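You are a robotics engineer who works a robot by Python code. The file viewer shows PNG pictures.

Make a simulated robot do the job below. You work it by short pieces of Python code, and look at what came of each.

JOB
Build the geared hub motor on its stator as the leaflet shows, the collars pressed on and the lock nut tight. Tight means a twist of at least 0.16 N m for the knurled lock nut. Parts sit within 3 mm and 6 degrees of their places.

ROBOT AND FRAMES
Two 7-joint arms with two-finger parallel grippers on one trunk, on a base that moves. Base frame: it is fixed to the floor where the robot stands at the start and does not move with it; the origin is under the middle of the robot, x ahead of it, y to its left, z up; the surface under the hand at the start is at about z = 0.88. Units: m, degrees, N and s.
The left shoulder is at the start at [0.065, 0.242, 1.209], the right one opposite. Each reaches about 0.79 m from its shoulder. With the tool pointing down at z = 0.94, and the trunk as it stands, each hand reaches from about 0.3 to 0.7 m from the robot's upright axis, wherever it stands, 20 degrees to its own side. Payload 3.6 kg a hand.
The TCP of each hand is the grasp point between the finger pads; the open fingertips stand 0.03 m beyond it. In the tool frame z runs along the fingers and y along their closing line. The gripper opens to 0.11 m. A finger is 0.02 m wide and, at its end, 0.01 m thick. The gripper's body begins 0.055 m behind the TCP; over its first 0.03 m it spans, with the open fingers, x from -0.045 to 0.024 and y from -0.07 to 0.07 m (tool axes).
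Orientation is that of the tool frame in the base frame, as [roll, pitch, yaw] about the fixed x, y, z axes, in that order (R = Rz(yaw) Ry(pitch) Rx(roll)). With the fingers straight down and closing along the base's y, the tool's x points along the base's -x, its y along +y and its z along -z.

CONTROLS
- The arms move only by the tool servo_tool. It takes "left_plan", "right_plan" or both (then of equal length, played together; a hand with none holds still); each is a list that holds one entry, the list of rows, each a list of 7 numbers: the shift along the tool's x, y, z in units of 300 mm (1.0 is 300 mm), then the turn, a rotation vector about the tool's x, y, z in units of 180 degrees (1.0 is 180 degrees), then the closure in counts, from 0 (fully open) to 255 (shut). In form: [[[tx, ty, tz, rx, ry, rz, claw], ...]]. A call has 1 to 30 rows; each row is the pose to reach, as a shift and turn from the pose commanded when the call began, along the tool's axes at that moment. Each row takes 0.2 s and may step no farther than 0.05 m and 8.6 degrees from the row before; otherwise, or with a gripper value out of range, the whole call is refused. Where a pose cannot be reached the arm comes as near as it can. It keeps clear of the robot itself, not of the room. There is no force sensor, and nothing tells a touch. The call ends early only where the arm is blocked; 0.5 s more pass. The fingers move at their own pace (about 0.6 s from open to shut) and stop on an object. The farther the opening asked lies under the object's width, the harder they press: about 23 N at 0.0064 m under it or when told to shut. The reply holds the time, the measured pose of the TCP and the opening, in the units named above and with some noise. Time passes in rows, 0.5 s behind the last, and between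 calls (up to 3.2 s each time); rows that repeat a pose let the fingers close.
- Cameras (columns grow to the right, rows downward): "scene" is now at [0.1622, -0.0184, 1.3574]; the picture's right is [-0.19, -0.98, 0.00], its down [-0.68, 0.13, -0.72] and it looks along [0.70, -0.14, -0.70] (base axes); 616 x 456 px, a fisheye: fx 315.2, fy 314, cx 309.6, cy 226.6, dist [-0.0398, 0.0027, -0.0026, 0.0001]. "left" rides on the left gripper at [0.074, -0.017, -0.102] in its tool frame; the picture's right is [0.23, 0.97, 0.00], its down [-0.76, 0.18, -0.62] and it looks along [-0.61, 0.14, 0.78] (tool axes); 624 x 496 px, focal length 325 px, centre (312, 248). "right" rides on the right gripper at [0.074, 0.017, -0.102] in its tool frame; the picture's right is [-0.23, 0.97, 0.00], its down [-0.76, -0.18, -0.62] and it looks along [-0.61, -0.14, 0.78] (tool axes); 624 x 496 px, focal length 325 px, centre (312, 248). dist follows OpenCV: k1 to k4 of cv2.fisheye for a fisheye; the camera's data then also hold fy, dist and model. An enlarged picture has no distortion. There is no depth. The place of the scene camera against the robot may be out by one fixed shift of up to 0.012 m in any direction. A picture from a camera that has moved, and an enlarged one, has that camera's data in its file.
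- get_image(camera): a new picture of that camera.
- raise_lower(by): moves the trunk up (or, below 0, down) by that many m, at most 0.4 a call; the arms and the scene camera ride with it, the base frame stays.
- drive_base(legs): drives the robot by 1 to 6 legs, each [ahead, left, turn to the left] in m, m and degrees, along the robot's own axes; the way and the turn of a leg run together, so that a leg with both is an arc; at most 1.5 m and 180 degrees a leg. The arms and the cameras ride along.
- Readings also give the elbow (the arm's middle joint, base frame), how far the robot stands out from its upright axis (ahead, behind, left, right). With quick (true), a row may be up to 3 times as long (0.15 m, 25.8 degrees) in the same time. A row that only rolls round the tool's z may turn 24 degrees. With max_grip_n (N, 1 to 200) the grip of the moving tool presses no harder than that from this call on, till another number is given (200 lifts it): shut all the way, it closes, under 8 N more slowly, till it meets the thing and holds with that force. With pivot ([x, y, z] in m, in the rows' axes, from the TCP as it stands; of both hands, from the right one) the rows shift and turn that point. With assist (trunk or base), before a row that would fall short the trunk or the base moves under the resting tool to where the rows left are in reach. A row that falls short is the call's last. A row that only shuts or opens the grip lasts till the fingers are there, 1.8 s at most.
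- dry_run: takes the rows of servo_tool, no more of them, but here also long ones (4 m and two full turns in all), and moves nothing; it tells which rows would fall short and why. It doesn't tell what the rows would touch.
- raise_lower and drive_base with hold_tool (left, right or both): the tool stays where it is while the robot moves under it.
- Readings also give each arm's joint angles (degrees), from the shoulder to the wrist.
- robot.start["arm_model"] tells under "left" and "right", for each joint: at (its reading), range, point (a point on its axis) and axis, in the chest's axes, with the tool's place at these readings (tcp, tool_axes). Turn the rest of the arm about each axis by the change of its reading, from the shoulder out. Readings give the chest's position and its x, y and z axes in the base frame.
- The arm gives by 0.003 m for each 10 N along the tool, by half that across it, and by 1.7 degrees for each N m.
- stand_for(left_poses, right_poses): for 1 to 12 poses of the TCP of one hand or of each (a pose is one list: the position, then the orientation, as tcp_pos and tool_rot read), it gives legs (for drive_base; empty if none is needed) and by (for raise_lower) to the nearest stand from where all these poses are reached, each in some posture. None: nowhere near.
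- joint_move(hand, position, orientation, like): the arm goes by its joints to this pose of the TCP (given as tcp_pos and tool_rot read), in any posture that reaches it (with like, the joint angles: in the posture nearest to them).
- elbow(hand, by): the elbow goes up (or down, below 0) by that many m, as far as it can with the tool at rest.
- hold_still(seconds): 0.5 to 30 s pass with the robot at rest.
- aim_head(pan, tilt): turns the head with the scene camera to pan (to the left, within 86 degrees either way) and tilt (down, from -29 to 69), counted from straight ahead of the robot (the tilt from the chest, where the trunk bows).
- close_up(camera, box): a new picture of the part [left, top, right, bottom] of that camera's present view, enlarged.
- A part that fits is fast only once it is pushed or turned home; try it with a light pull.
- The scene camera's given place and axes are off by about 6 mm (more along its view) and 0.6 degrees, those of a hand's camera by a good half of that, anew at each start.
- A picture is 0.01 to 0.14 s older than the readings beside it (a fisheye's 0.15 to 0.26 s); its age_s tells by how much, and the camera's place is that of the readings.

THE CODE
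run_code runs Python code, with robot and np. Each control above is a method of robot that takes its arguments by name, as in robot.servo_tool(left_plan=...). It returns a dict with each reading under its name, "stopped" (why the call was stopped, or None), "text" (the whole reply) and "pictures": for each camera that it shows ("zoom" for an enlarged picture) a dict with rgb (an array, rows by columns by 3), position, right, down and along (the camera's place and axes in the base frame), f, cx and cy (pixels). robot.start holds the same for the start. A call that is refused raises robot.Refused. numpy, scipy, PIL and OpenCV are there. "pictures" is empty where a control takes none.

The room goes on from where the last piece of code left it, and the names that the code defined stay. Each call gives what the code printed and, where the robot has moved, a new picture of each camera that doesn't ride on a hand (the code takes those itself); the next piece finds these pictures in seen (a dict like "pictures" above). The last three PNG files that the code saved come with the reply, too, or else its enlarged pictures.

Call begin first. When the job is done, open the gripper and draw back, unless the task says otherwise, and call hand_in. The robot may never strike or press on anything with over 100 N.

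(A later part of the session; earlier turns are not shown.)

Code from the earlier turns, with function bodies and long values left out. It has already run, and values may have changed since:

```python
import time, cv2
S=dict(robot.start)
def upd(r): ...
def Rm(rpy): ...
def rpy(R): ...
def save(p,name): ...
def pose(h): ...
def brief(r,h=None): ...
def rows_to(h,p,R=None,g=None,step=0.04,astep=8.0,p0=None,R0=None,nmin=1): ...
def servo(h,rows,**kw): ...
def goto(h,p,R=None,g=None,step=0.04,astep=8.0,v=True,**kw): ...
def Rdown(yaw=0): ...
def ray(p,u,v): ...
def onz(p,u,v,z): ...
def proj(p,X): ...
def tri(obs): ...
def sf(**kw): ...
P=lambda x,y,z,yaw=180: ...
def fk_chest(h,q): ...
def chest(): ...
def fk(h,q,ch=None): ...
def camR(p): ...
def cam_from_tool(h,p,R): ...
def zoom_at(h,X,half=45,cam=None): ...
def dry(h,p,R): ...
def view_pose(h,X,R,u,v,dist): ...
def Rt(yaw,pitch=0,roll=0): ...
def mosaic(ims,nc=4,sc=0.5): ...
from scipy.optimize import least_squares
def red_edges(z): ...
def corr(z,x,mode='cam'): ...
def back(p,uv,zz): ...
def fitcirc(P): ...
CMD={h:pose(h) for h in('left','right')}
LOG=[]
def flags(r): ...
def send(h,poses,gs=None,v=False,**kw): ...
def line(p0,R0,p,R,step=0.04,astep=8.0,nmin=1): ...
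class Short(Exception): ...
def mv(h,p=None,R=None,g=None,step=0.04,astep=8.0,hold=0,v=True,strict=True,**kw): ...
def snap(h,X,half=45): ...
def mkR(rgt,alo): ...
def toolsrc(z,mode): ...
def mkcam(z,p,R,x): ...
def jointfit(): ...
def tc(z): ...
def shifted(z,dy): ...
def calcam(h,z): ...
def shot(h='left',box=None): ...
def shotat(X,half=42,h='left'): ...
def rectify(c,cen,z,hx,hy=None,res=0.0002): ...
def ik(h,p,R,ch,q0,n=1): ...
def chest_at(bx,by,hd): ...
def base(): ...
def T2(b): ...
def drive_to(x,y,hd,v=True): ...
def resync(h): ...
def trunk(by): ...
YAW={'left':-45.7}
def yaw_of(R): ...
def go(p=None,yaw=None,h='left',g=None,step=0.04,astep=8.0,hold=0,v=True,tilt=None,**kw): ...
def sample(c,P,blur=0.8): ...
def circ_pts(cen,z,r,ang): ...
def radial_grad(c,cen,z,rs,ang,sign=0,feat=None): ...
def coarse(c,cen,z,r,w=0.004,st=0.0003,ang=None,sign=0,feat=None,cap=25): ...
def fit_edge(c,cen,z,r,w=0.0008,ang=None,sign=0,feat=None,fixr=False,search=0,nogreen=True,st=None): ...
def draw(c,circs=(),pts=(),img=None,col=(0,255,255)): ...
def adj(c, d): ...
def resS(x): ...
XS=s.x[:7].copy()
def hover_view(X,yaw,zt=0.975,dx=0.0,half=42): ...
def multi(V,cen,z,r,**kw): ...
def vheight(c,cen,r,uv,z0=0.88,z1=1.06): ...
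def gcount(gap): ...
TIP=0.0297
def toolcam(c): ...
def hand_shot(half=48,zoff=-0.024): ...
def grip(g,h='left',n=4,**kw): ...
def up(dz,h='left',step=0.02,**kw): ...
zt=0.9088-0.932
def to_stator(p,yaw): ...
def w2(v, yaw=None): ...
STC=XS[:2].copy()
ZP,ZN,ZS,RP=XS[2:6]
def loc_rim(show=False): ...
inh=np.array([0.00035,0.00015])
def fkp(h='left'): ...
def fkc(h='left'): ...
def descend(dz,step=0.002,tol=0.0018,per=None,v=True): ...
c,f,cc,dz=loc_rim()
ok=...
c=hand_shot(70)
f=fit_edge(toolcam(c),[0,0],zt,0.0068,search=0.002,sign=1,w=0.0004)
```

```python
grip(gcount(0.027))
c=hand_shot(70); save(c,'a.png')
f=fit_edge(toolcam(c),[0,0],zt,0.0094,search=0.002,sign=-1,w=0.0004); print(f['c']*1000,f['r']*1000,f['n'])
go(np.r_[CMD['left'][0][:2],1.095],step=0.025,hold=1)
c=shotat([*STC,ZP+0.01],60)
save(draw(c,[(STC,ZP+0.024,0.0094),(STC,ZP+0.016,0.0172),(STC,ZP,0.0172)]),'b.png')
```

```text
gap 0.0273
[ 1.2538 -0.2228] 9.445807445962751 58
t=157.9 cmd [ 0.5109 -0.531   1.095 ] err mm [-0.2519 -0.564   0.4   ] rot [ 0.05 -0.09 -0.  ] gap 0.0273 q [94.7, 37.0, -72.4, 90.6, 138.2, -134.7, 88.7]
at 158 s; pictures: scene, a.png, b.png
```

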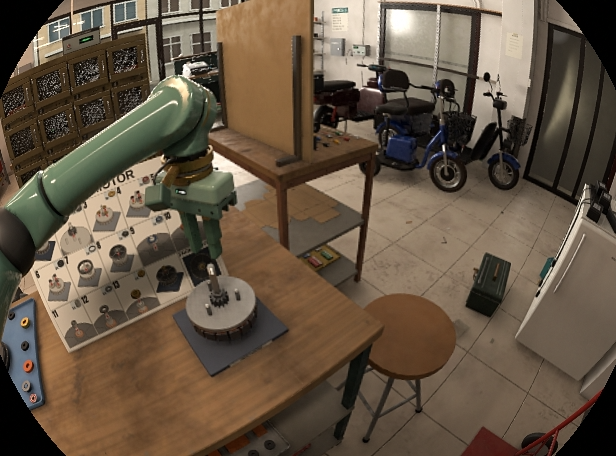

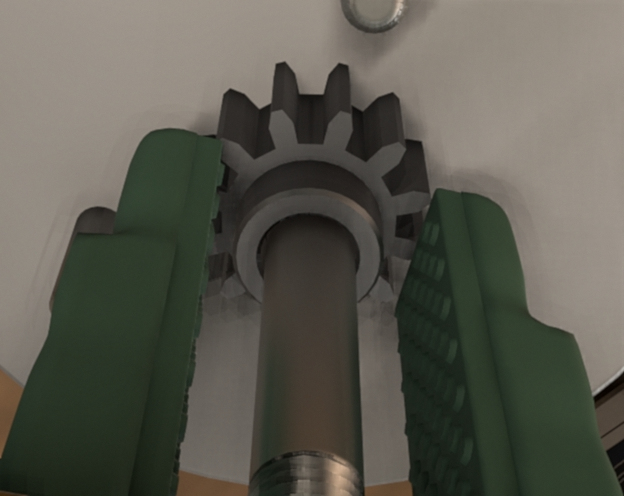

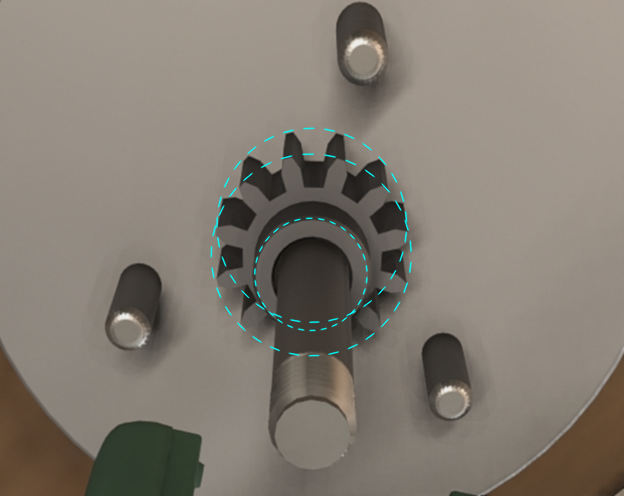

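```python
def to_tray(yaw,g=None):
    p0=CMD['left'][0]
    if p0[2]<1.09: go([p0[0],p0[1],1.10],v=False)
    go([0.47,-0.38,1.12],v=False,g=g); go([0.50,0.0,1.06],yaw,v=False)
to_tray(-20,g=gcount(0.06))
Xw=np.array([0.580,0.205,0.895])
V=[hover_view(Xw,0,0.965,0.03,50),hover_view(Xw,-170,0.965,0.03,50)]
go([0.50,0.205,0.985],0,tilt=[0,-25,0],hold=2); V.append(shotat(Xw,42))
for c,n in zip(V,'abc'): save(c,n+'.png')
```

```text
t=164.3 cmd [0.55  0.205 0.965] err mm [ 1.6 -1.1  1.4] rot [-0.2  0.  -0.3] gap 0.0597 q [130.1, 133.0, -93.9, 75.4, 110.3, -130.3, 32.3]
t=169.8 cmd [0.6095 0.2102 0.965 ] err mm [ 0.5558 -0.2094  2.1   ] rot [0.1  0.02 0.  ] gap 0.0597 q [148.1, 121.7, -97.1, 57.4, 96.6, -133.6, -143.7]
t=176.1 cmd [0.5   0.205 0.985] err mm [0.8 1.4 2.7] rot [ 0.09  0.2  -0.06] gap 0.0597 q [169.0, 146.8, -69.9, 97.9, 104.1, -161.6, 30.8]
at 176 s; pictures: scene, a.png, b.png, c.png
```

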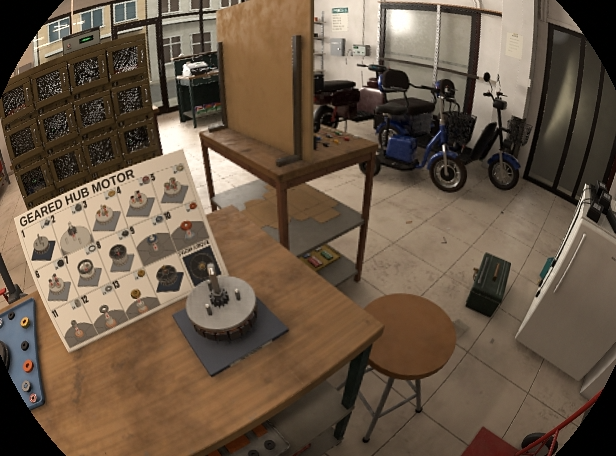

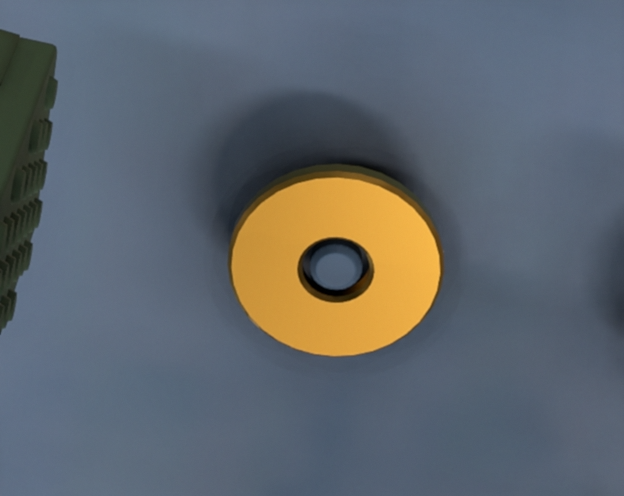

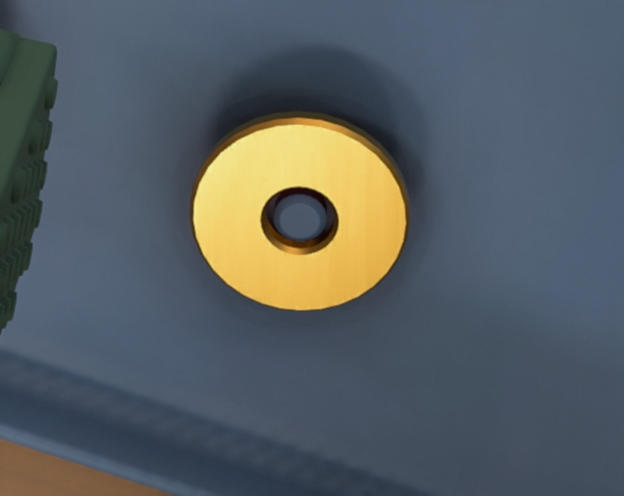

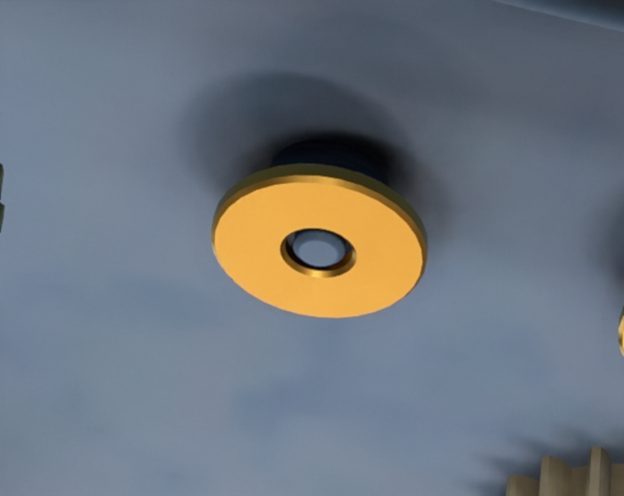

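```python
Xh,e=tri([(V[0],336,269),(V[1],300,220),(V[2],318,252)]); print(Xh,np.array(e)*1000)
yel=lambda v:(v[...,0]-v[...,2])
x,F=multi(V,Xh,Xh[2],0.0135,search=0.0015,sign=-1,feat=yel,w=0.001)
x2,F2=multi(V,Xh,x[2],0.0048,search=0.001,sign=1,w=0.0005,feat=yel)
f=F[2]
for r_ in (0.0138,0.014): print([vheight(V[2],f['c'],r_,uv) for uv in[(315,176),(316,163)]])
go([0.55,0.205,0.985],-30,hold=1)
```

```text
[0.5826 0.2075 0.8938] [1.1677 0.2678 1.3301]
multi [0.5829 0.2076 0.8935 0.0137] rms 0.815 [(89, np.float64(13.57)), (74, np.float64(13.9)), (73, np.float64(13.43))]
multi [0.5826 0.2075 0.8939 0.005 ] rms 0.802 [(90, np.float64(4.95)), (82, np.float64(4.92)), (82, np.float64(4.91))]
[np.float64(0.8931107846848197), np.float64(0.8910569776448359)]
[np.float64(0.8932833496926474), np.float64(0.8912319979672809)]
t=177.9 cmd [0.55  0.205 0.985] err mm [ 0.7  0.  -0.6] rot [-0.07  0.27 -0.1 ] gap 0.0597 q [136.2, 132.0, -90.2, 75.6, 112.5, -143.2, 9.2]
at 178 s; pictures: scene
```

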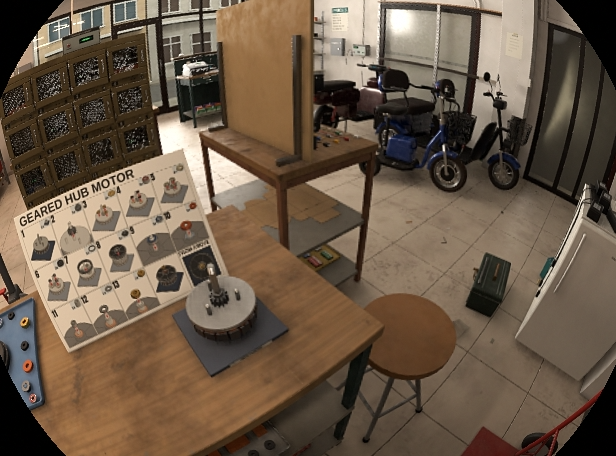

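```python
def pick(xy,ztop,rfit,ztip,yaw,opengap,sign=-1,feat=None,w=0.0006,half=55,lift=0.03,close=True,search=0.005,ang=None,hov=0.025,gripg=255):
    zt=ztip+TIP
    p0=CMD['left'][0]
    go(np.r_[xy,max(zt+hov,min(p0[2],0.99))],yaw,g=gcount(opengap),v=False)
    go(np.r_[xy,zt+hov],hold=2)
    c=shotat([*xy,ztop],half); f=fit_edge(c,xy,ztop,rfit,search=search,sign=sign,feat=feat,w=w,ang=ang)
    print('hover fit',f['c'],round(f['r']*1000,2),f['n'],round(f['rms'],3)); im0=draw(c,[(f['c'],ztop,f['r'])])
    if f['n']<0.4*f['N'] or abs(f['r']-rfit)>0.0006: save(im0,'a.png'); raise Exception('poor fit')
    go(np.r_[f['c'],zt],step=0.008,hold=2)
    c=toolcam(hand_shot(half,ztop-zt)); f=fit_edge(c,[0,0],ztop-zt,rfit,search=0.002,sign=sign,feat=feat,w=w,ang=ang)
    print('low fit',f['c']*1000,round(f['r']*1000,2),f['n']); im1=draw(c,[(f['c'],f['z'],f['r'])])
    if abs(f['c'][1]-0.0002)>0.0005 or abs(f['c'][0])>0.001:
        go(CMD['left'][0]+np.r_[w2(f['c']-[0,0.0002]),0],hold=2,v=False)
    HP.update(zrel=ztop-zt,rfit=rfit,sign=sign,feat=feat,w=w,half=half,ang=ang,pickxy=CMD['left'][0][:2].copy())
    if not close: save(mosaic([im0,im1],2,1),'a.png'); return
    grip(gripg); c1,f1=inhand(); up(0.008,step=0.004,v=False); up(lift-0.008,hold=1,v=False); c2,f2=inhand(); print('gap',S['left_finger_gap'])
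    save(mosaic([im0,draw(c2,[(f2['c'],f2['z'],f2['r'])])],2,1),'a.png')
    return f2['c']
HP={}
def inhand(**kw):
    H=dict(HP,**kw); c=toolcam(hand_shot(H['half'],H['zrel'])); f=fit_edge(c,[0,0],H['zrel'],H['rfit'],search=0.003,sign=H['sign'],feat=H['feat'],w=H['w'],ang=H['ang'])
    print('in hand',(f['c']*1000).round(2),round(f['r']*1000,2),f['n'],round(f['rms'],3)); return c,f
inh=pick([0.5828,0.2076],0.8938,0.0049,0.888,-60,0.042,sign=1,feat=yel,w=0.0004)
```

```text
t=180.1 cmd [0.5828 0.2076 0.9427] err mm [ 0.1 -0.4  0.9] rot [-0.22 -0.01  0.1 ] gap 0.0419 q [143.5, 128.3, -98.0, 65.1, 99.1, -130.2, -33.1]
hover fit [0.5831 0.2083] 4.54 66 0.083
t=181.3 cmd [0.5831 0.2083 0.9177] err mm [ 0.2155 -0.7604  0.4   ] rot [-0.31 -0.06  0.1 ] gap 0.0419 q [145.6, 129.3, -101.0, 63.0, 94.8, -124.8, -37.5]
low fit [1.8744 0.4087] 5.01 83
gap 0.0266
in hand [-0.37  0.05] 4.71 61 0.097
in hand [0.01 0.51] 4.97 49 0.07
gap 0.0266
at 185 s; pictures: scene, a.png
```

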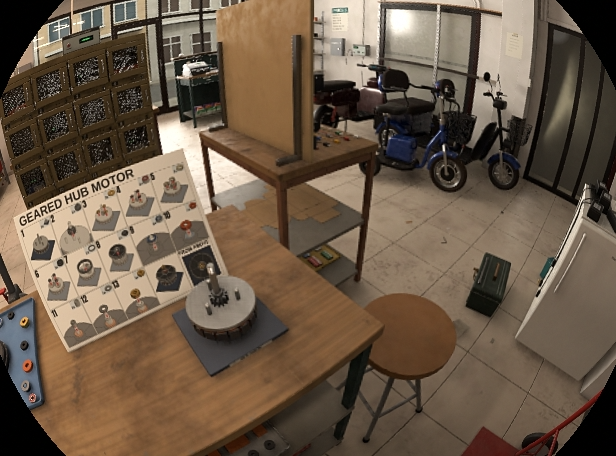

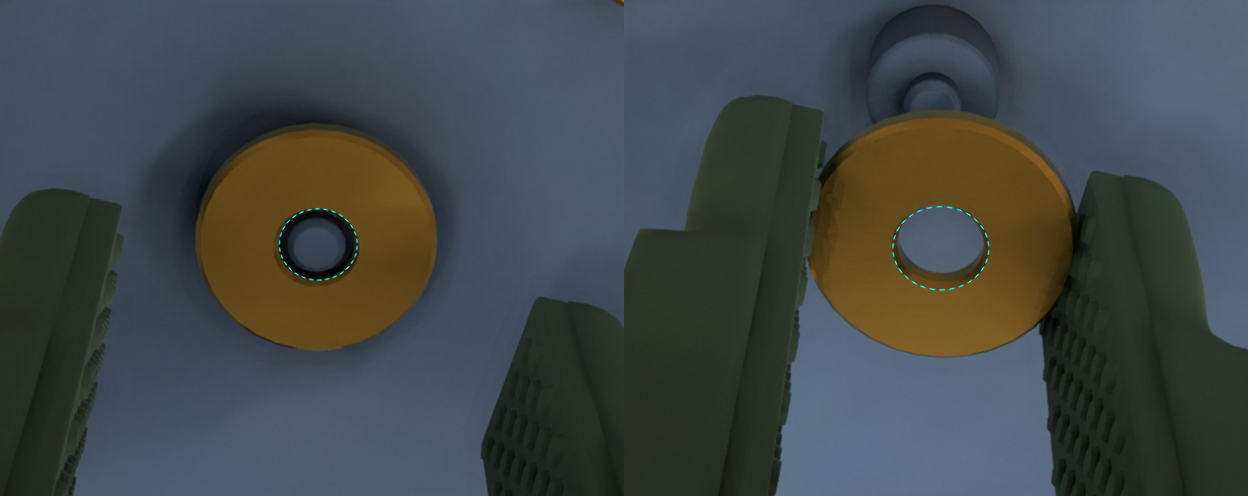

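```python
def fit_sil(c,cen,ztop,zbot,r,inner=False,w=0.0007,sign=0,feat=None,fixr=False,search=0.0,ang=None,nogreen=True):
    ang=np.radians(np.arange(0,360,3.)) if ang is None else ang; cen=np.array(cen[:2],float)
    tocam=c['position'][:2]-cen; near=(np.cos(ang)*tocam[0]+np.sin(ang)*tocam[1])>(r if not inner else r)
    zz=np.where(near^inner,zbot,ztop)
    def cp(cen,rr): return np.stack([cen[0]+rr*np.cos(ang)[:,None],cen[1]+rr*np.sin(ang)[:,None],zz[:,None]+0*rr],-1)
    ft=lambda v:(v if feat is None else feat(v)[...,None])
    def gm(d): return np.linalg.norm(d,axis=-1) if sign==0 else np.maximum(0,sign*d.sum(-1))
    if search:
        st=max(0.00025,search/12); d=np.arange(-search,search+1e-9,st); D=np.stack(np.meshgrid(d,d,[0.],indexing='ij'),-1).reshape(-1,1,1,3)
        v,ok=sample(c,cp(cen,np.array([[r-st*0.7,r+st*0.7]]))[::2][None]+D); v=ft(v); G=gm(v[:,:,1]-v[:,:,0])*ok.all(-1)
        k=np.argmax(np.minimum(G,25).sum(1)); cen=cen+D[k,0,0,:2]
    for it in range(2):
        rs=r+np.linspace(-w,w,41); v,ok=sample(c,cp(cen,rs[None])); gr=((v[...,1]>v[...,0]*1.1)&(v[...,1]>v[...,2]*1.12)).any(1)
        G=gm(np.gradient(ft(v),axis=1)); k=np.argmax(G[:,1:-1],1)+1; i=np.arange(len(ang)); y0,y1,y2=G[i,k-1],G[i,k],G[i,k+1]
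        rr=rs[k]+np.clip(0.5*(y0-y2)/(y0-2*y1+y2-1e-9),-1,1)*(rs[1]-rs[0])
        good=ok.all(1)&(k>1)&(k<39)&(y1>0.25*np.median(y1))&(~gr if nogreen else True)
        P=cp(cen,rr[:,None])[good,0]
        f=lambda x:(np.linalg.norm(P[:,:2]-x[:2],axis=1)-(r if fixr else x[2]))*1000
        s=least_squares(f,np.r_[cen,r],loss='cauchy',f_scale=0.08,x_scale=0.001); cen=s.x[:2]; r=r if fixr else s.x[2]
    inl=np.abs(f(s.x))<0.2
    return dict(c=cen,r=r,z=ztop,zb=zbot,P=P[inl],uv=proj(c,P[inl]),n=int(inl.sum()),N=len(ang),rms=float(np.sqrt(np.mean(f(s.x)[inl]**2))))
def drawf(c,*fs,img=None):
    im=(c['rgb'] if img is None else img).copy()
    for f in fs:
        for u,v in f['uv']: cv2.circle(im,(int(round(u*16)),int(round(v*16))),16,(0,255,255),-1,cv2.LINE_AA,4)
    return im
def pf(n,f): print(n,(f['c']*1000).round(2),'r',round(f['r']*1000,2),f"n {f['n']}/{f['N']} rms {f['rms']:.3f}")
c=toolcam(hand_shot(55,HP['zrel'])); zr=HP['zrel']
fo=fit_sil(c,[0,0],zr-0.0005,zr-0.0025,0.014,sign=-1,feat=yel,search=0.002); pf('outer',fo)
fi=fit_sil(c,[0,0],zr-0.0006,zr-0.0024,0.0043,inner=True,sign=1,feat=yel,search=0.002); pf('inner',fi)
save(drawf(c,fo,fi),'a.png')
PH=XS[6]
def pinxy(k,cen=None): 
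    a=PH+np.radians({'p3':0,'p1':120,'p2':240}[k]); return (STC if cen is None else cen)+0.03375*np.array([np.cos(a),np.sin(a)])
PYAW={'p1':-60,'p3':-180,'p2':-295}
inh=fo['c']
zb=zr-0.003
to_stator(np.r_[pinxy('p3')-w2(inh,-180),ZN+0.003-zb],-180)
c,f,cc,dz=loc_rim(); print('off',(CMD['left'][0][:2]+w2(inh)-pinxy('p3',cc))*1000)
save(draw(c,[(f['c'],f['z'],f['r']),(pinxy('p3',cc),ZN+dz,0.0025),(pinxy('p1',cc),ZN+dz,0.0025),(pinxy('p2',cc),ZN+dz,0.0025)]),'b.png')
save(robot.close_up(camera='scene',box=[175,245,255,325])['pictures']['zoom'],'c.png')
```

```text
outer [-0.16  0.78] r 14.0 n 54/120 rms 0.068
inner [-0.15  0.47] r 4.53 n 108/120 rms 0.068
t=194.0 cmd [ 0.5447 -0.5305  1.006 ] err mm [1.7515 0.1181 0.6182] rot [-0.1  0.2  0. ] gap 0.0266 q [78.5, 36.0, -62.9, 85.7, 120.9, -130.9, -43.0]
rim at nominal z: [-0.9526 -0.6127] r 63.90 n 58 | by radius: [-0.6361 -0.5755] dz 0.56
off [0.6361 0.5755]
at 194 s; pictures: scene, a.png, b.png, c.png
```

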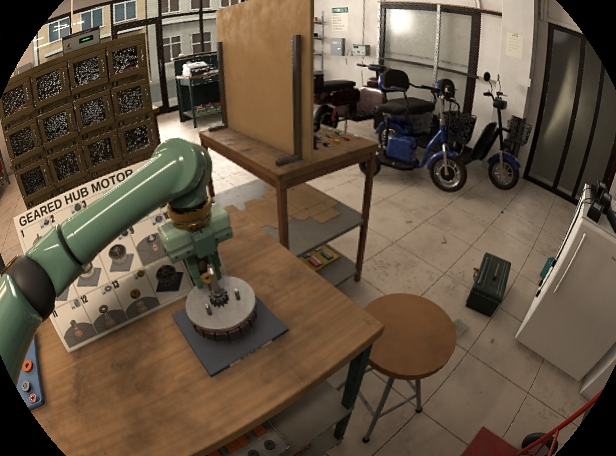

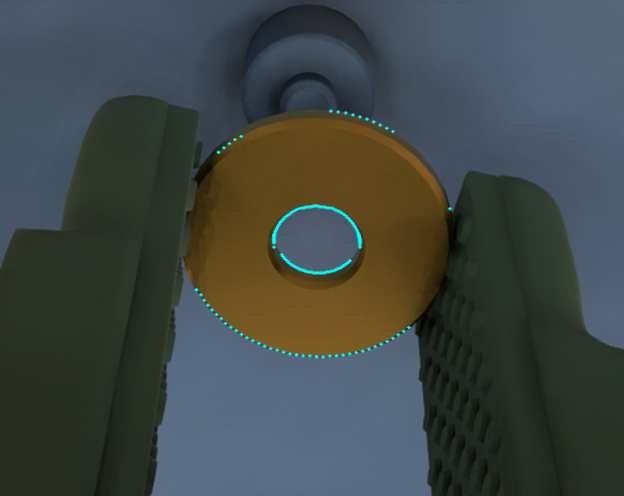

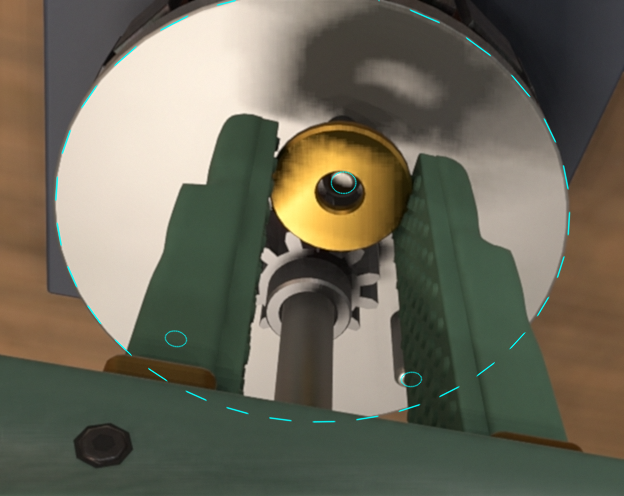

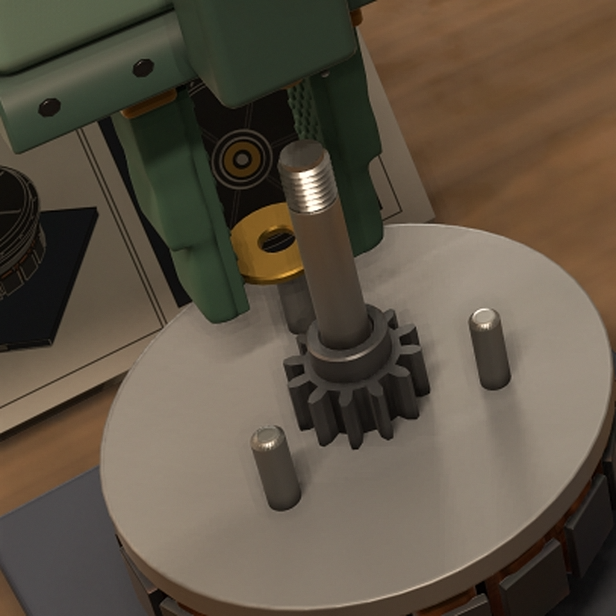

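```python
inh=fi['c']
go(np.r_[pinxy('p3',cc)-w2(inh),CMD['left'][0][2]],hold=1)
ok=descend(0.009,0.003)
c1,f1=inhand()
if ok: ok=descend(CMD['left'][0][2]-0.9875,0.003,per=0.005)
c2,f2=inhand()
s_=robot.close_up(camera='scene',box=[175,245,255,325])['pictures']['zoom']
save(mosaic([c1,c2],2,1),'a.png'); save(s_,'b.png')
```

```text
t=195.1 cmd [ 0.5441 -0.5314  1.006 ] err mm [ 0.2816  0.706  -0.4818] rot [-0.1  0.1  0. ] gap 0.0266 q [78.5, 36.0, -63.1, 86.0, 120.9, -130.8, -42.7]
lag [(3.0, [0.9, -0.3, 1.1]), (6.0, [0.5, -0.1, 0.6]), (9.0, [0.5, -0.9, 1.3])]
in hand [-0.11  0.46] 5.01 90 0.05
lag [(5.0, [-0.3, 0.8, -1.2]), (np.float64(9.5), [0.2, 0.6, -0.2])]
in hand [-0.13  0.46] 5.02 63 0.049
at 198 s; pictures: scene, a.png, b.png
```

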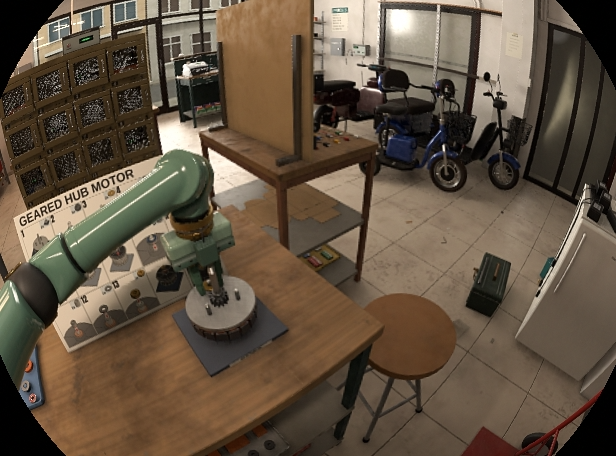

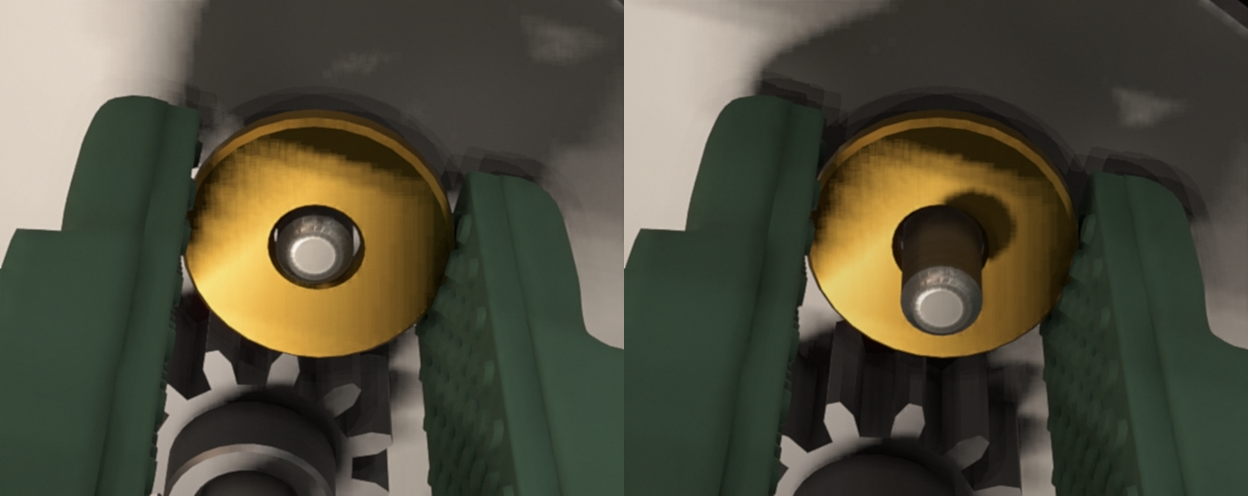

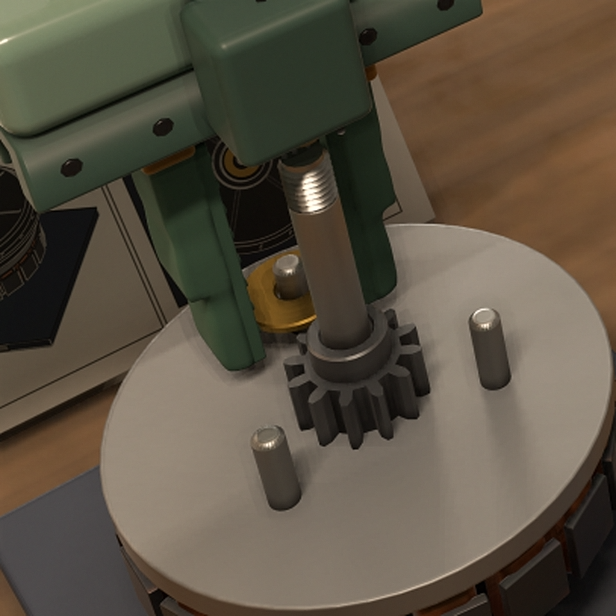

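```python
def release(gap,zup=1.10,check=None,half=60,name='b.png'):
    grip(gcount(gap)); p=CMD['left'][0]
    go([p[0],p[1],p[2]+0.03],step=0.015,hold=1,v=False)
    c=None
    if check is not None:
        c=shotat([*check[0][0],check[0][1]],half); save(draw(c,check),name)
    go([p[0],p[1],zup],v=False); return c
c=release(0.036,check=[(pinxy('p3'),ZP+0.003,0.0135)])
f=fit_edge(c,pinxy('p3'),ZP+0.003,0.0135,search=0.003,sign=-1,feat=yel); print((f['c']-pinxy('p3'))*1000,f['r'])
to_tray(-60)
print(dry('left',[0.583,0.265,0.917],Rdown(-60)))
```

```text
gap 0.0353
[ 0.6536 -0.4479] 0.013794955838122014
every row is in reach
at 206 s; pictures: scene, b.png
```

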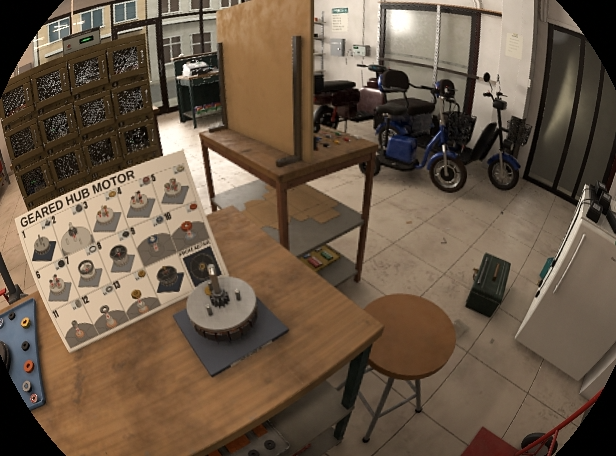

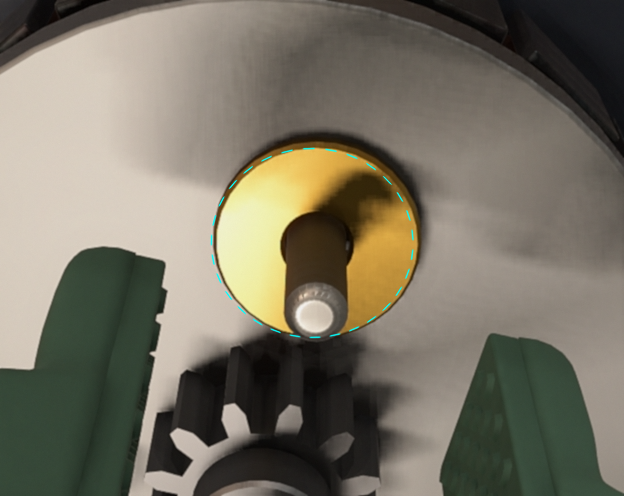

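```python
def pick(xy,ztop,fit,ztip,yaw,opengap,half=55,lift=0.03,close=True,search=0.005,hov=0.025,gripg=255,fit2=None,minn=0.35):
    """fit(c,cen,ztop,search) -> dict"""
    zt=ztip+TIP; p0=CMD['left'][0]; xy=np.array(xy,float)
    go(np.r_[xy,max(zt+hov,min(p0[2],0.99))],yaw,g=gcount(opengap),v=False)
    go(np.r_[xy,zt+hov],hold=2)
    c=shotat([*xy,ztop],half); f=fit(c,xy,ztop,search); pf('hover',f); im0=drawf(c,f)
    if f['n']<minn*f['N']: save(im0,'a.png'); raise Exception('poor fit')
    go(np.r_[f['c'],zt],step=0.008,hold=2)
    c=toolcam(hand_shot(half,ztop-zt)); f=fit(c,[0,0],ztop-zt,0.0025); pf('low',f); im1=drawf(c,f)
    if abs(f['c'][1]-0.0002)>0.0005 or abs(f['c'][0])>0.001:
        go(CMD['left'][0]+np.r_[w2(f['c']-[0,0.0002]),0],hold=2,v=False)
    HP.update(zrel=ztop-zt,fit=fit2 or fit,half=half,pickxy=CMD['left'][0][:2].copy())
    if not close: save(mosaic([im0,im1],2,1),'a.png'); return
    return take(lift,gripg,im0)
def take(lift=0.03,gripg=255,im0=None):
    grip(gripg); c1,f1=inhand(); up(0.008,step=0.004,v=False); up(lift-0.008,hold=1,v=False); c2,f2=inhand(); print('gap',S['left_finger_gap'])
    save(mosaic([drawf(c1,f1) if im0 is None else im0,drawf(c2,f2)],2,0.8),'a.png')
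    return f2['c']
def inhand():
    c=toolcam(hand_shot(HP['half'],HP['zrel'])); f=HP['fit'](c,[0,0],HP['zrel'],0.0025); pf('in hand',f); return c,f
def fit_w(c,cen,z,s): return fit_sil(c,cen,z-0.0005,z-0.0025,0.014,sign=-1,feat=yel,search=s)
def fit_wi(c,cen,z,s): return fit_sil(c,cen,z-0.0006,z-0.0024,0.0045,inner=True,sign=1,feat=yel,search=s)
def over_pin(k,inh,h,gap=0.003,yaw=None,name='b.png',travel=True):
    """h: height of the part in the hand"""
    yaw=PYAW[k] if yaw is None else yaw; zb=HP['zrel']-h
    p=np.r_[pinxy(k)-w2(inh,yaw),ZN+gap-zb]
    if travel: to_stator(p,yaw)
    c,f,cc,dz=loc_rim(); off=CMD['left'][0][:2]+w2(inh)-pinxy(k,cc); print('off',off*1000)
    save(draw(c,[(f['c'],f['z'],f['r'])]+[(pinxy(q,cc),ZN+dz,0.0025) for q in PYAW]),name)
    if f['n']<30 or np.linalg.norm(off)>0.004: raise Exception('check')
    go(np.r_[pinxy(k,cc)-w2(inh),CMD['left'][0][2]],hold=1,v=False)
    return cc,dz
inh=pick([0.583,0.265],0.8938,fit_w,0.888,-60,0.042,fit2=fit_wi)
cc,dz=over_pin('p1',inh,0.003)
```

```text
t=209.6 cmd [0.583  0.265  0.9427] err mm [1.9 0.6 0.4] rot [ 0.05 -0.09 -0.  ] gap 0.0415 q [126.1, 119.4, -98.5, 43.5, 104.7, -111.3, -53.5]
hover [583.68 261.5 ] r 13.68 n 75/120 rms 0.088
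t=210.9 cmd [0.5837 0.2615 0.9177] err mm [ 1.1185 -0.1008  0.5   ] rot [ 0.05 -0.09 -0.  ] gap 0.0415 q [129.7, 119.7, -103.7, 42.2, 102.9, -107.1, -55.8]
low [ 0.69 -0.34] r 13.65 n 86/120 rms 0.074
gap 0.0268
in hand [-0.43  0.41] r 4.5 n 93/120 rms 0.087
in hand [-0.31  0.36] r 4.5 n 111/120 rms 0.050
gap 0.0268
t=224.2 cmd [ 0.494  -0.5028  1.006 ] err mm [-0.0816  0.3672  0.6182] rot [ 0.05 -0.09 -0.  ] gap 0.0268 q [80.9, 42.3, -70.1, 101.6, 124.0, -125.8, 86.0]
rim at nominal z: [ 0.4489 -0.1979] r 63.98 n 81 | by radius: [0.1163 0.1695] dz 0.76
off [-0.1163 -0.1695]
at 225 s; pictures: scene, a.png, b.png
```

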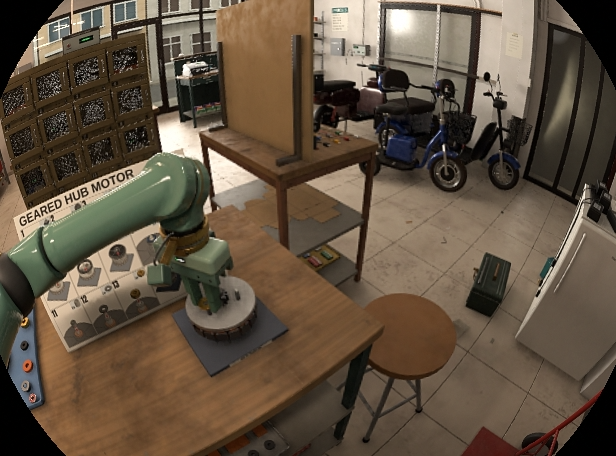

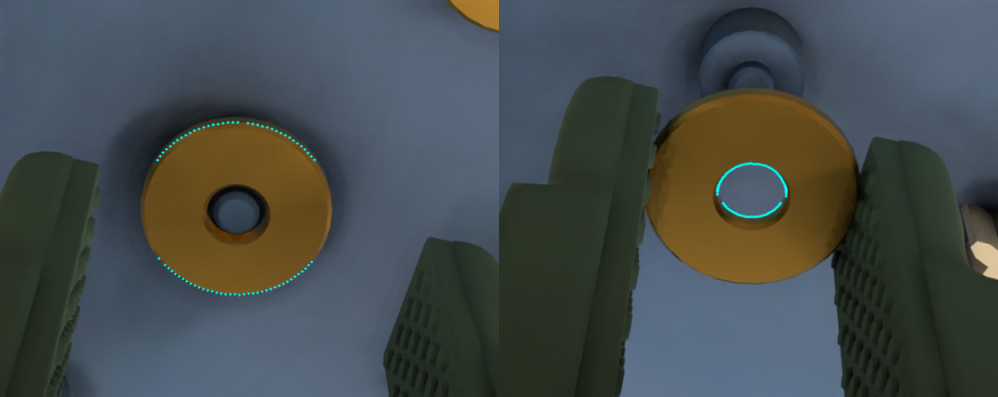

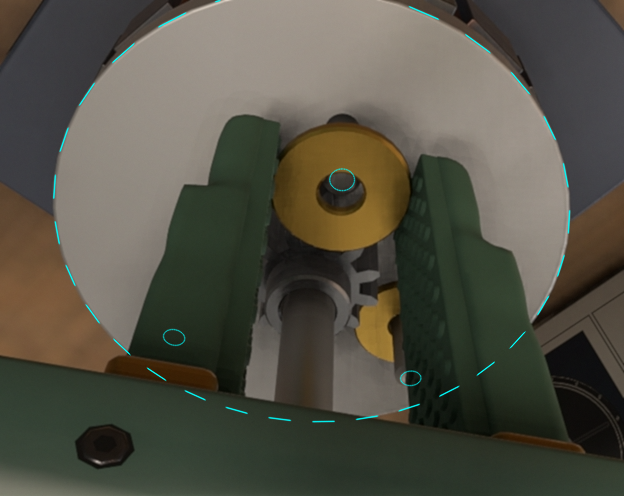

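```python
def lower_on(zfinal,first=0.009,tol=0.002):
    c0=toolcam(hand_shot(HP['half'],HP['zrel']))
    ok=descend(first,0.003,tol=tol); c1=toolcam(hand_shot(HP['half'],HP['zrel']))
    if ok and CMD['left'][0][2]>zfinal+1e-4: ok=descend(CMD['left'][0][2]-zfinal,0.003,per=0.005,tol=tol)
    c2=toolcam(hand_shot(HP['half'],HP['zrel']))
    save(mosaic([c0,c1,c2],3,0.66),'a.png')
    if not ok: raise Exception('stall')
lower_on(0.9875)
c=release(0.036,check=[(pinxy('p1'),ZP+0.003,0.0135)])
def stand(x,y,hd=-45):
    drive_to(x,y,hd,v=False); upd(robot.hold_still(seconds=0.5)); resync('left'); resync('right')
    y_=yaw_of(CMD['left'][1]); YAW['left']=y_+360*np.round((YAW['left']-y_)/360); print('base',base(),'tcp',CMD['left'][0],YAW['left'])
go([0.47,-0.38,1.12],v=False); go([0.50,-0.15,1.08],v=False)
stand(0.0,-0.10)
```

```text
STALL [(3.0, [-0.6, 0.2, 0.1]), (6.0, [-0.3, 0.1, 0.7]), (9.0, [0.8, -0.6, 3.7])]
Traceback (most recent call last):
  File "code46", line 9, in <module>
    lower_on(0.9875)
    ~~~~~~~~^^^^^^^^
  File "code46", line 8, in lower_on
    if not ok: raise Exception('stall')
               ^^^^^^^^^^^^^^^^^^^^^^^^
Exception: stall
at 227 s; pictures: scene, a.png
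```

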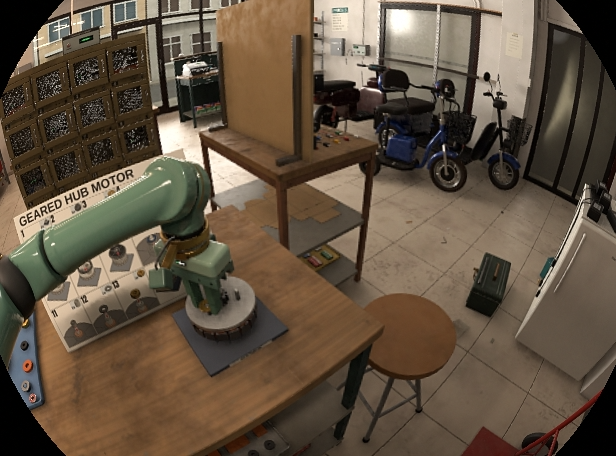

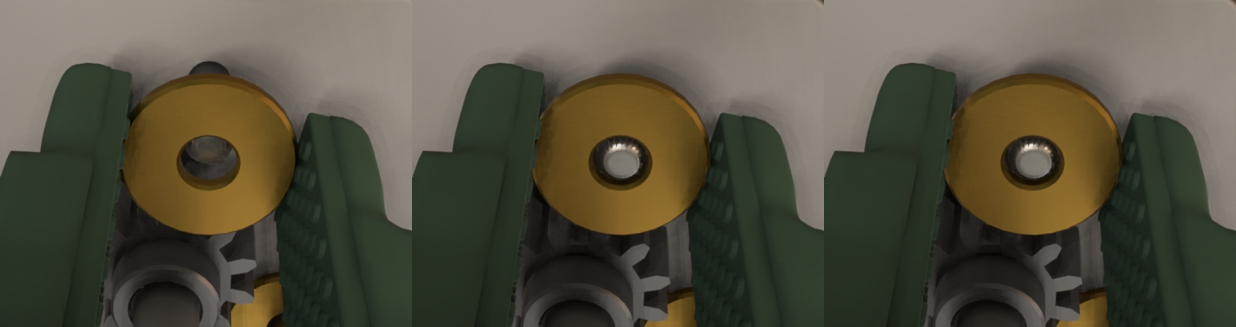

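```python
for l in LOG[-5:]: print(l[1][0],l[2][0],l[3],(chest()[1]@fk_chest('left',l[3])[0]))
r=upd(robot.hold_still(seconds=1)); print(r['text']); print(fkc())
c,f,cc,dz=loc_rim()
save(robot.close_up(camera='scene',box=[165,245,245,325])['pictures']['zoom'],'b.png')
save(hand_shot(45),'a.png')
```

```text
[ 0.494  -0.5028  1.006 ] [ 0.4939 -0.5024  1.0066] [80.9, 42.3, -70.1, 101.6, 124.0, -125.8, 86.0] [ 0.4618 -0.1671 -0.2039]
[ 0.4941 -0.5026  1.006 ] [ 0.4941 -0.5024  1.0065] [80.9, 42.3, -70.1, 101.6, 124.1, -125.8, 86.0] [ 0.4614 -0.1671 -0.2039]
[ 0.4941 -0.5026  1.003 ] [ 0.4932 -0.5029  1.0035] [80.5, 42.3, -70.1, 101.7, 123.6, -125.5, 85.8] [ 0.4609 -0.1669 -0.2068]
[ 0.4941 -0.5026  1.    ] [ 0.4944 -0.5029  1.002 ] [80.1, 42.3, -70.0, 101.7, 123.0, -125.2, 85.6] [ 0.4612 -0.167  -0.2092]
[ 0.4941 -0.5026  0.997 ] [ 0.4946 -0.503   1.0016] [80.0, 42.3, -69.9, 101.7, 122.5, -125.0, 85.4] [ 0.4622 -0.1676 -0.2094]
time_s: 227.6
left_tcp_pos: [0.4947, -0.5041, 0.998]
left_tool_rot: [179.8, 0.1, 120.0]
left_finger_gap: 0.0268
left_joint angles: [79.6, 42.3, -69.9, 101.6, 122.3, -124.8, 85.3]
left_elbow: [0.522, -0.2185, 1.1411]
right_tcp_pos: [0.0183, -0.7077, 1.2963]
right_tool_rot: [-180.0, 0.3, 134.2]
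right_finger_gap: 0.11
right_joint angles: [165.4, 57.9, -112.4, 116.5, -94.6, 137.1, -172.5]
right_elbow: [-0.2461, -0.7504, 1.3803]
trunk travel left (down, up): [-0.325, 0.438]
robot x, y, heading: [0.0021, -0.3044, -45.3]
stands out: [0.544, 0.31, 0.505, 0.564]
chest position: [0.0332, -0.3349, 1.2113]
chest axes: [[0.6958, -0.7069, -0.1274], [0.7127, 0.7015, 0.0], [0.0894, -0.0908, 0.9919]]
head pan, tilt: [4.9, 35.1]
[ 0.4616 -0.167  -0.2128]
rim at nominal z: [0.1037 0.4422] r 63.79 n 77 | by radius: [-0.0285  0.6074] dz 0.27
at 228 s; pictures: scene, b.png, a.png
```

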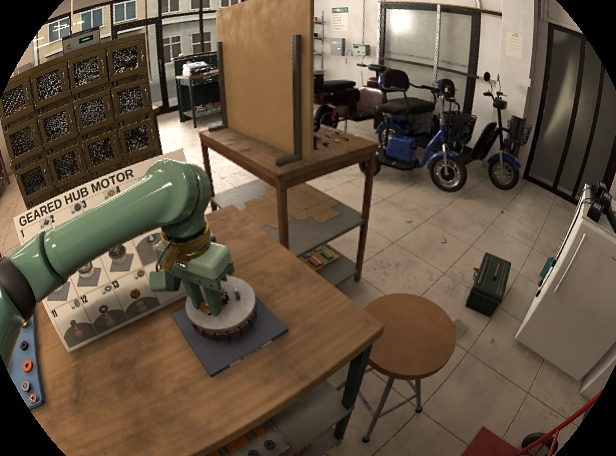

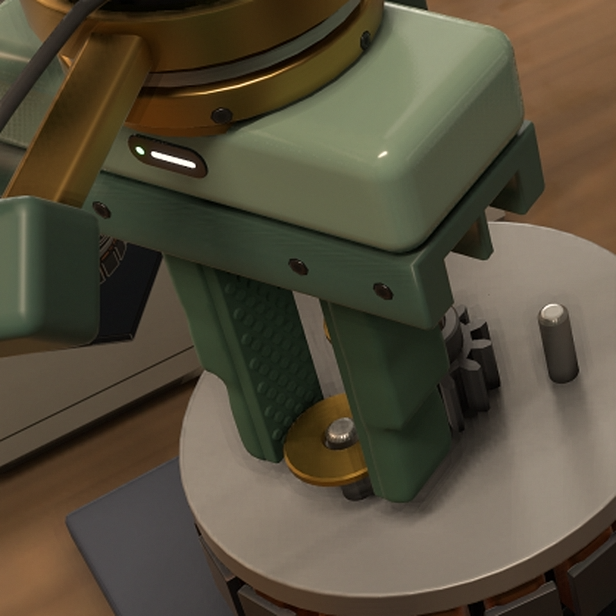

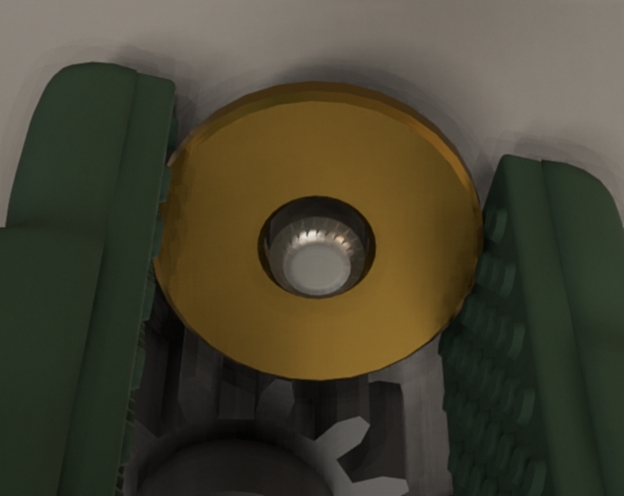

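```python
def settle(t=0.6): upd(robot.hold_still(seconds=t))
_go=go
def go(p=None,yaw=None,hold=0,v=True,**kw):
    r=_go(p,yaw,hold=min(hold,1),v=False,**kw); h=kw.get('h','left')
    if hold: settle(0.6)
    if v: print(f"t={S['time_s']} cmd {CMD[h][0]} yaw {YAW[h]:.1f} err {((pose(h)[0]-CMD[h][0])*1000).round(1)} gap {S[h+'_finger_gap']} q {S[h+'_joint angles']} elbow {S[h+'_elbow']}")
    return r
def lower_on(zfinal,first=0.009,tol=0.002):
    c0=toolcam(hand_shot(HP['half'],HP['zrel']))
    ok=descend(first,0.003,tol=tol) if first else True; c1=toolcam(hand_shot(HP['half'],HP['zrel']))
    if ok and CMD['left'][0][2]>zfinal+1e-4: ok=descend(CMD['left'][0][2]-zfinal,0.003,per=0.005,tol=tol)
    c2=toolcam(hand_shot(HP['half'],HP['zrel']))
    save(mosaic([c0,c1,c2],3,0.66),'a.png')
    if not ok: raise Exception('stall')
lower_on(0.9875,first=0)
c=release(0.036,check=[(pinxy('p1'),ZP+0.003,0.0135)])
def stand(x,y,hd=-45):
    drive_to(x,y,hd,v=False); settle(1.0); resync('left'); resync('right')
    y_=yaw_of(CMD['left'][1]); YAW['left']=y_+360*np.round((YAW['left']-y_)/360); print('base',base(),'tcp',CMD['left'][0],YAW['left'])
go([0.47,-0.38,1.12],v=False); go([0.50,-0.15,1.08])
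stand(0.0,-0.10)
```

```text
lag [(5.0, [0.5, -0.4, 0.9]), (np.float64(9.5), [0.0, -0.5, 0.3])]
gap 0.0355
t=237.0 cmd [ 0.5  -0.15  1.08] yaw -60.0 err [ 2.1 -0.2 -0.2] gap 0.0355 q [96.5, 113.4, -75.5, 133.6, 142.9, -123.8, 49.6] elbow [0.3635, 0.0962, 1.2198]
base [ -0.0048  -0.1002 -45.6   ] tcp [0.4991 0.0529 1.0804] -59.970521254898046
at 241 s; pictures: scene, a.png, b.png
```

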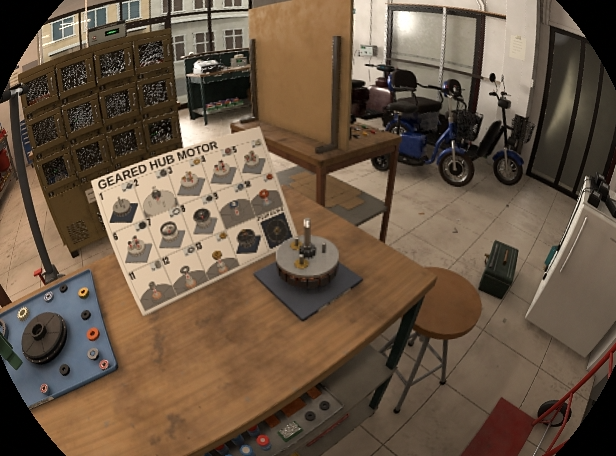

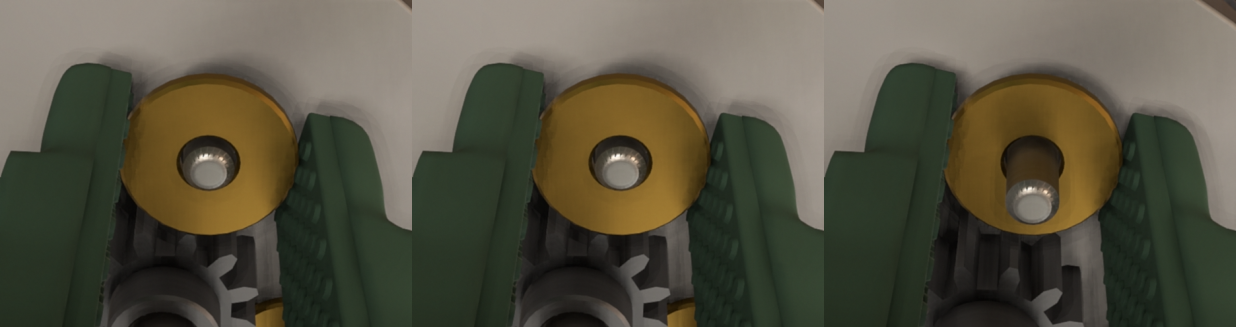

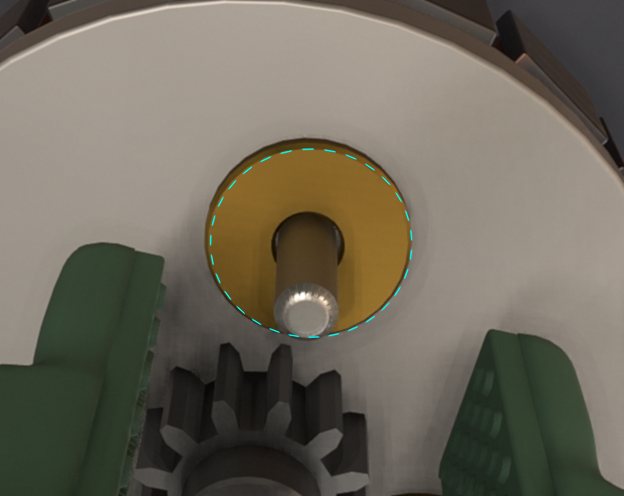

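```python
CMD['left']=(np.r_[CMD['left'][0][:2],1.08],Rdown(YAW['left']))
def stand(x,y,hd=-45):
    p,R=CMD['left']; h0=base()[2]; y0=YAW['left']
    drive_to(x,y,hd,v=False); settle(1.0); resync('left'); resync('right')
    y1=y0+base()[2]-h0; y_=yaw_of(CMD['left'][1]); y_+=360*np.round((y1-y_)/360); YAW['left']=0.5*(y_+y1)
    CMD['left']=(np.r_[CMD['left'][0][:2],p[2]],Rdown(YAW['left'])); print('base',base(),'tcp',CMD['left'][0],round(YAW['left'],2))
go([0.55,0.25,1.02],v=False)
inh=pick([0.582,0.317],0.8938,fit_w,0.888,-60,0.042,fit2=fit_wi)
def back_to_B():
    p=CMD['left'][0]; go([p[0],p[1],max(p[2],0.99)],v=False)
    b=base(); go([0.50,b[1]+0.27,1.08],v=False); stand(0,-0.30)
def to_stator(p,yaw):
    p0=CMD['left'][0]
    if p0[2]<1.05: go([p0[0],p0[1],max(p0[2],0.99)],v=False)
    go([0.50,min(0.0,p0[1]),1.08],v=False); go([0.47,-0.38,1.12],np.clip(yaw,-200,0),v=False); go([p[0],p[1],1.12],yaw,v=False); go(p,hold=2,step=0.02)
back_to_B()
cc,dz=over_pin('p2',inh,0.003)
```

```text
t=246.0 cmd [0.582  0.317  0.9427] yaw -60.0 err [-0.3  1.7  0.4] gap 0.0414 q [129.8, 130.7, -106.0, 87.4, 110.6, -121.5, -14.6] elbow [0.2917, 0.31, 1.1051]
hover [584.22 316.1 ] r 13.76 n 85/120 rms 0.092
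t=247.8 cmd [0.5842 0.3161 0.9177] yaw -60.0 err [-1.6  0.7  0.5] gap 0.0414 q [134.2, 131.5, -110.4, 85.4, 105.8, -118.6, -17.6] elbow [0.2952, 0.3009, 1.0886]
low [ 0.43 -0.48] r 13.65 n 82/120 rms 0.066
gap 0.0266
in hand [-0.29  0.35] r 4.75 n 58/120 rms 0.088
in hand [-0.36  0.4 ] r 4.49 n 110/120 rms 0.038
gap 0.0266
base [  0.002   -0.2973 -45.7   ] tcp [ 0.5048 -0.0292  1.08  ] -60.11
t=268.6 cmd [ 0.4949 -0.5606  1.006 ] yaw -295.0 err [0.5 0.5 1.1] gap 0.0266 q [75.4, 28.4, -59.8, 88.3, 121.4, -137.7, -145.7] elbow [0.5015, -0.2808, 1.1202]
rim at nominal z: [ 0.8066 -0.2791] r 63.62 n 100 | by radius: [ 0.8385 -0.1809] dz -0.14
off [-0.8385  0.1809]
at 270 s; pictures: scene, a.png, b.png
```

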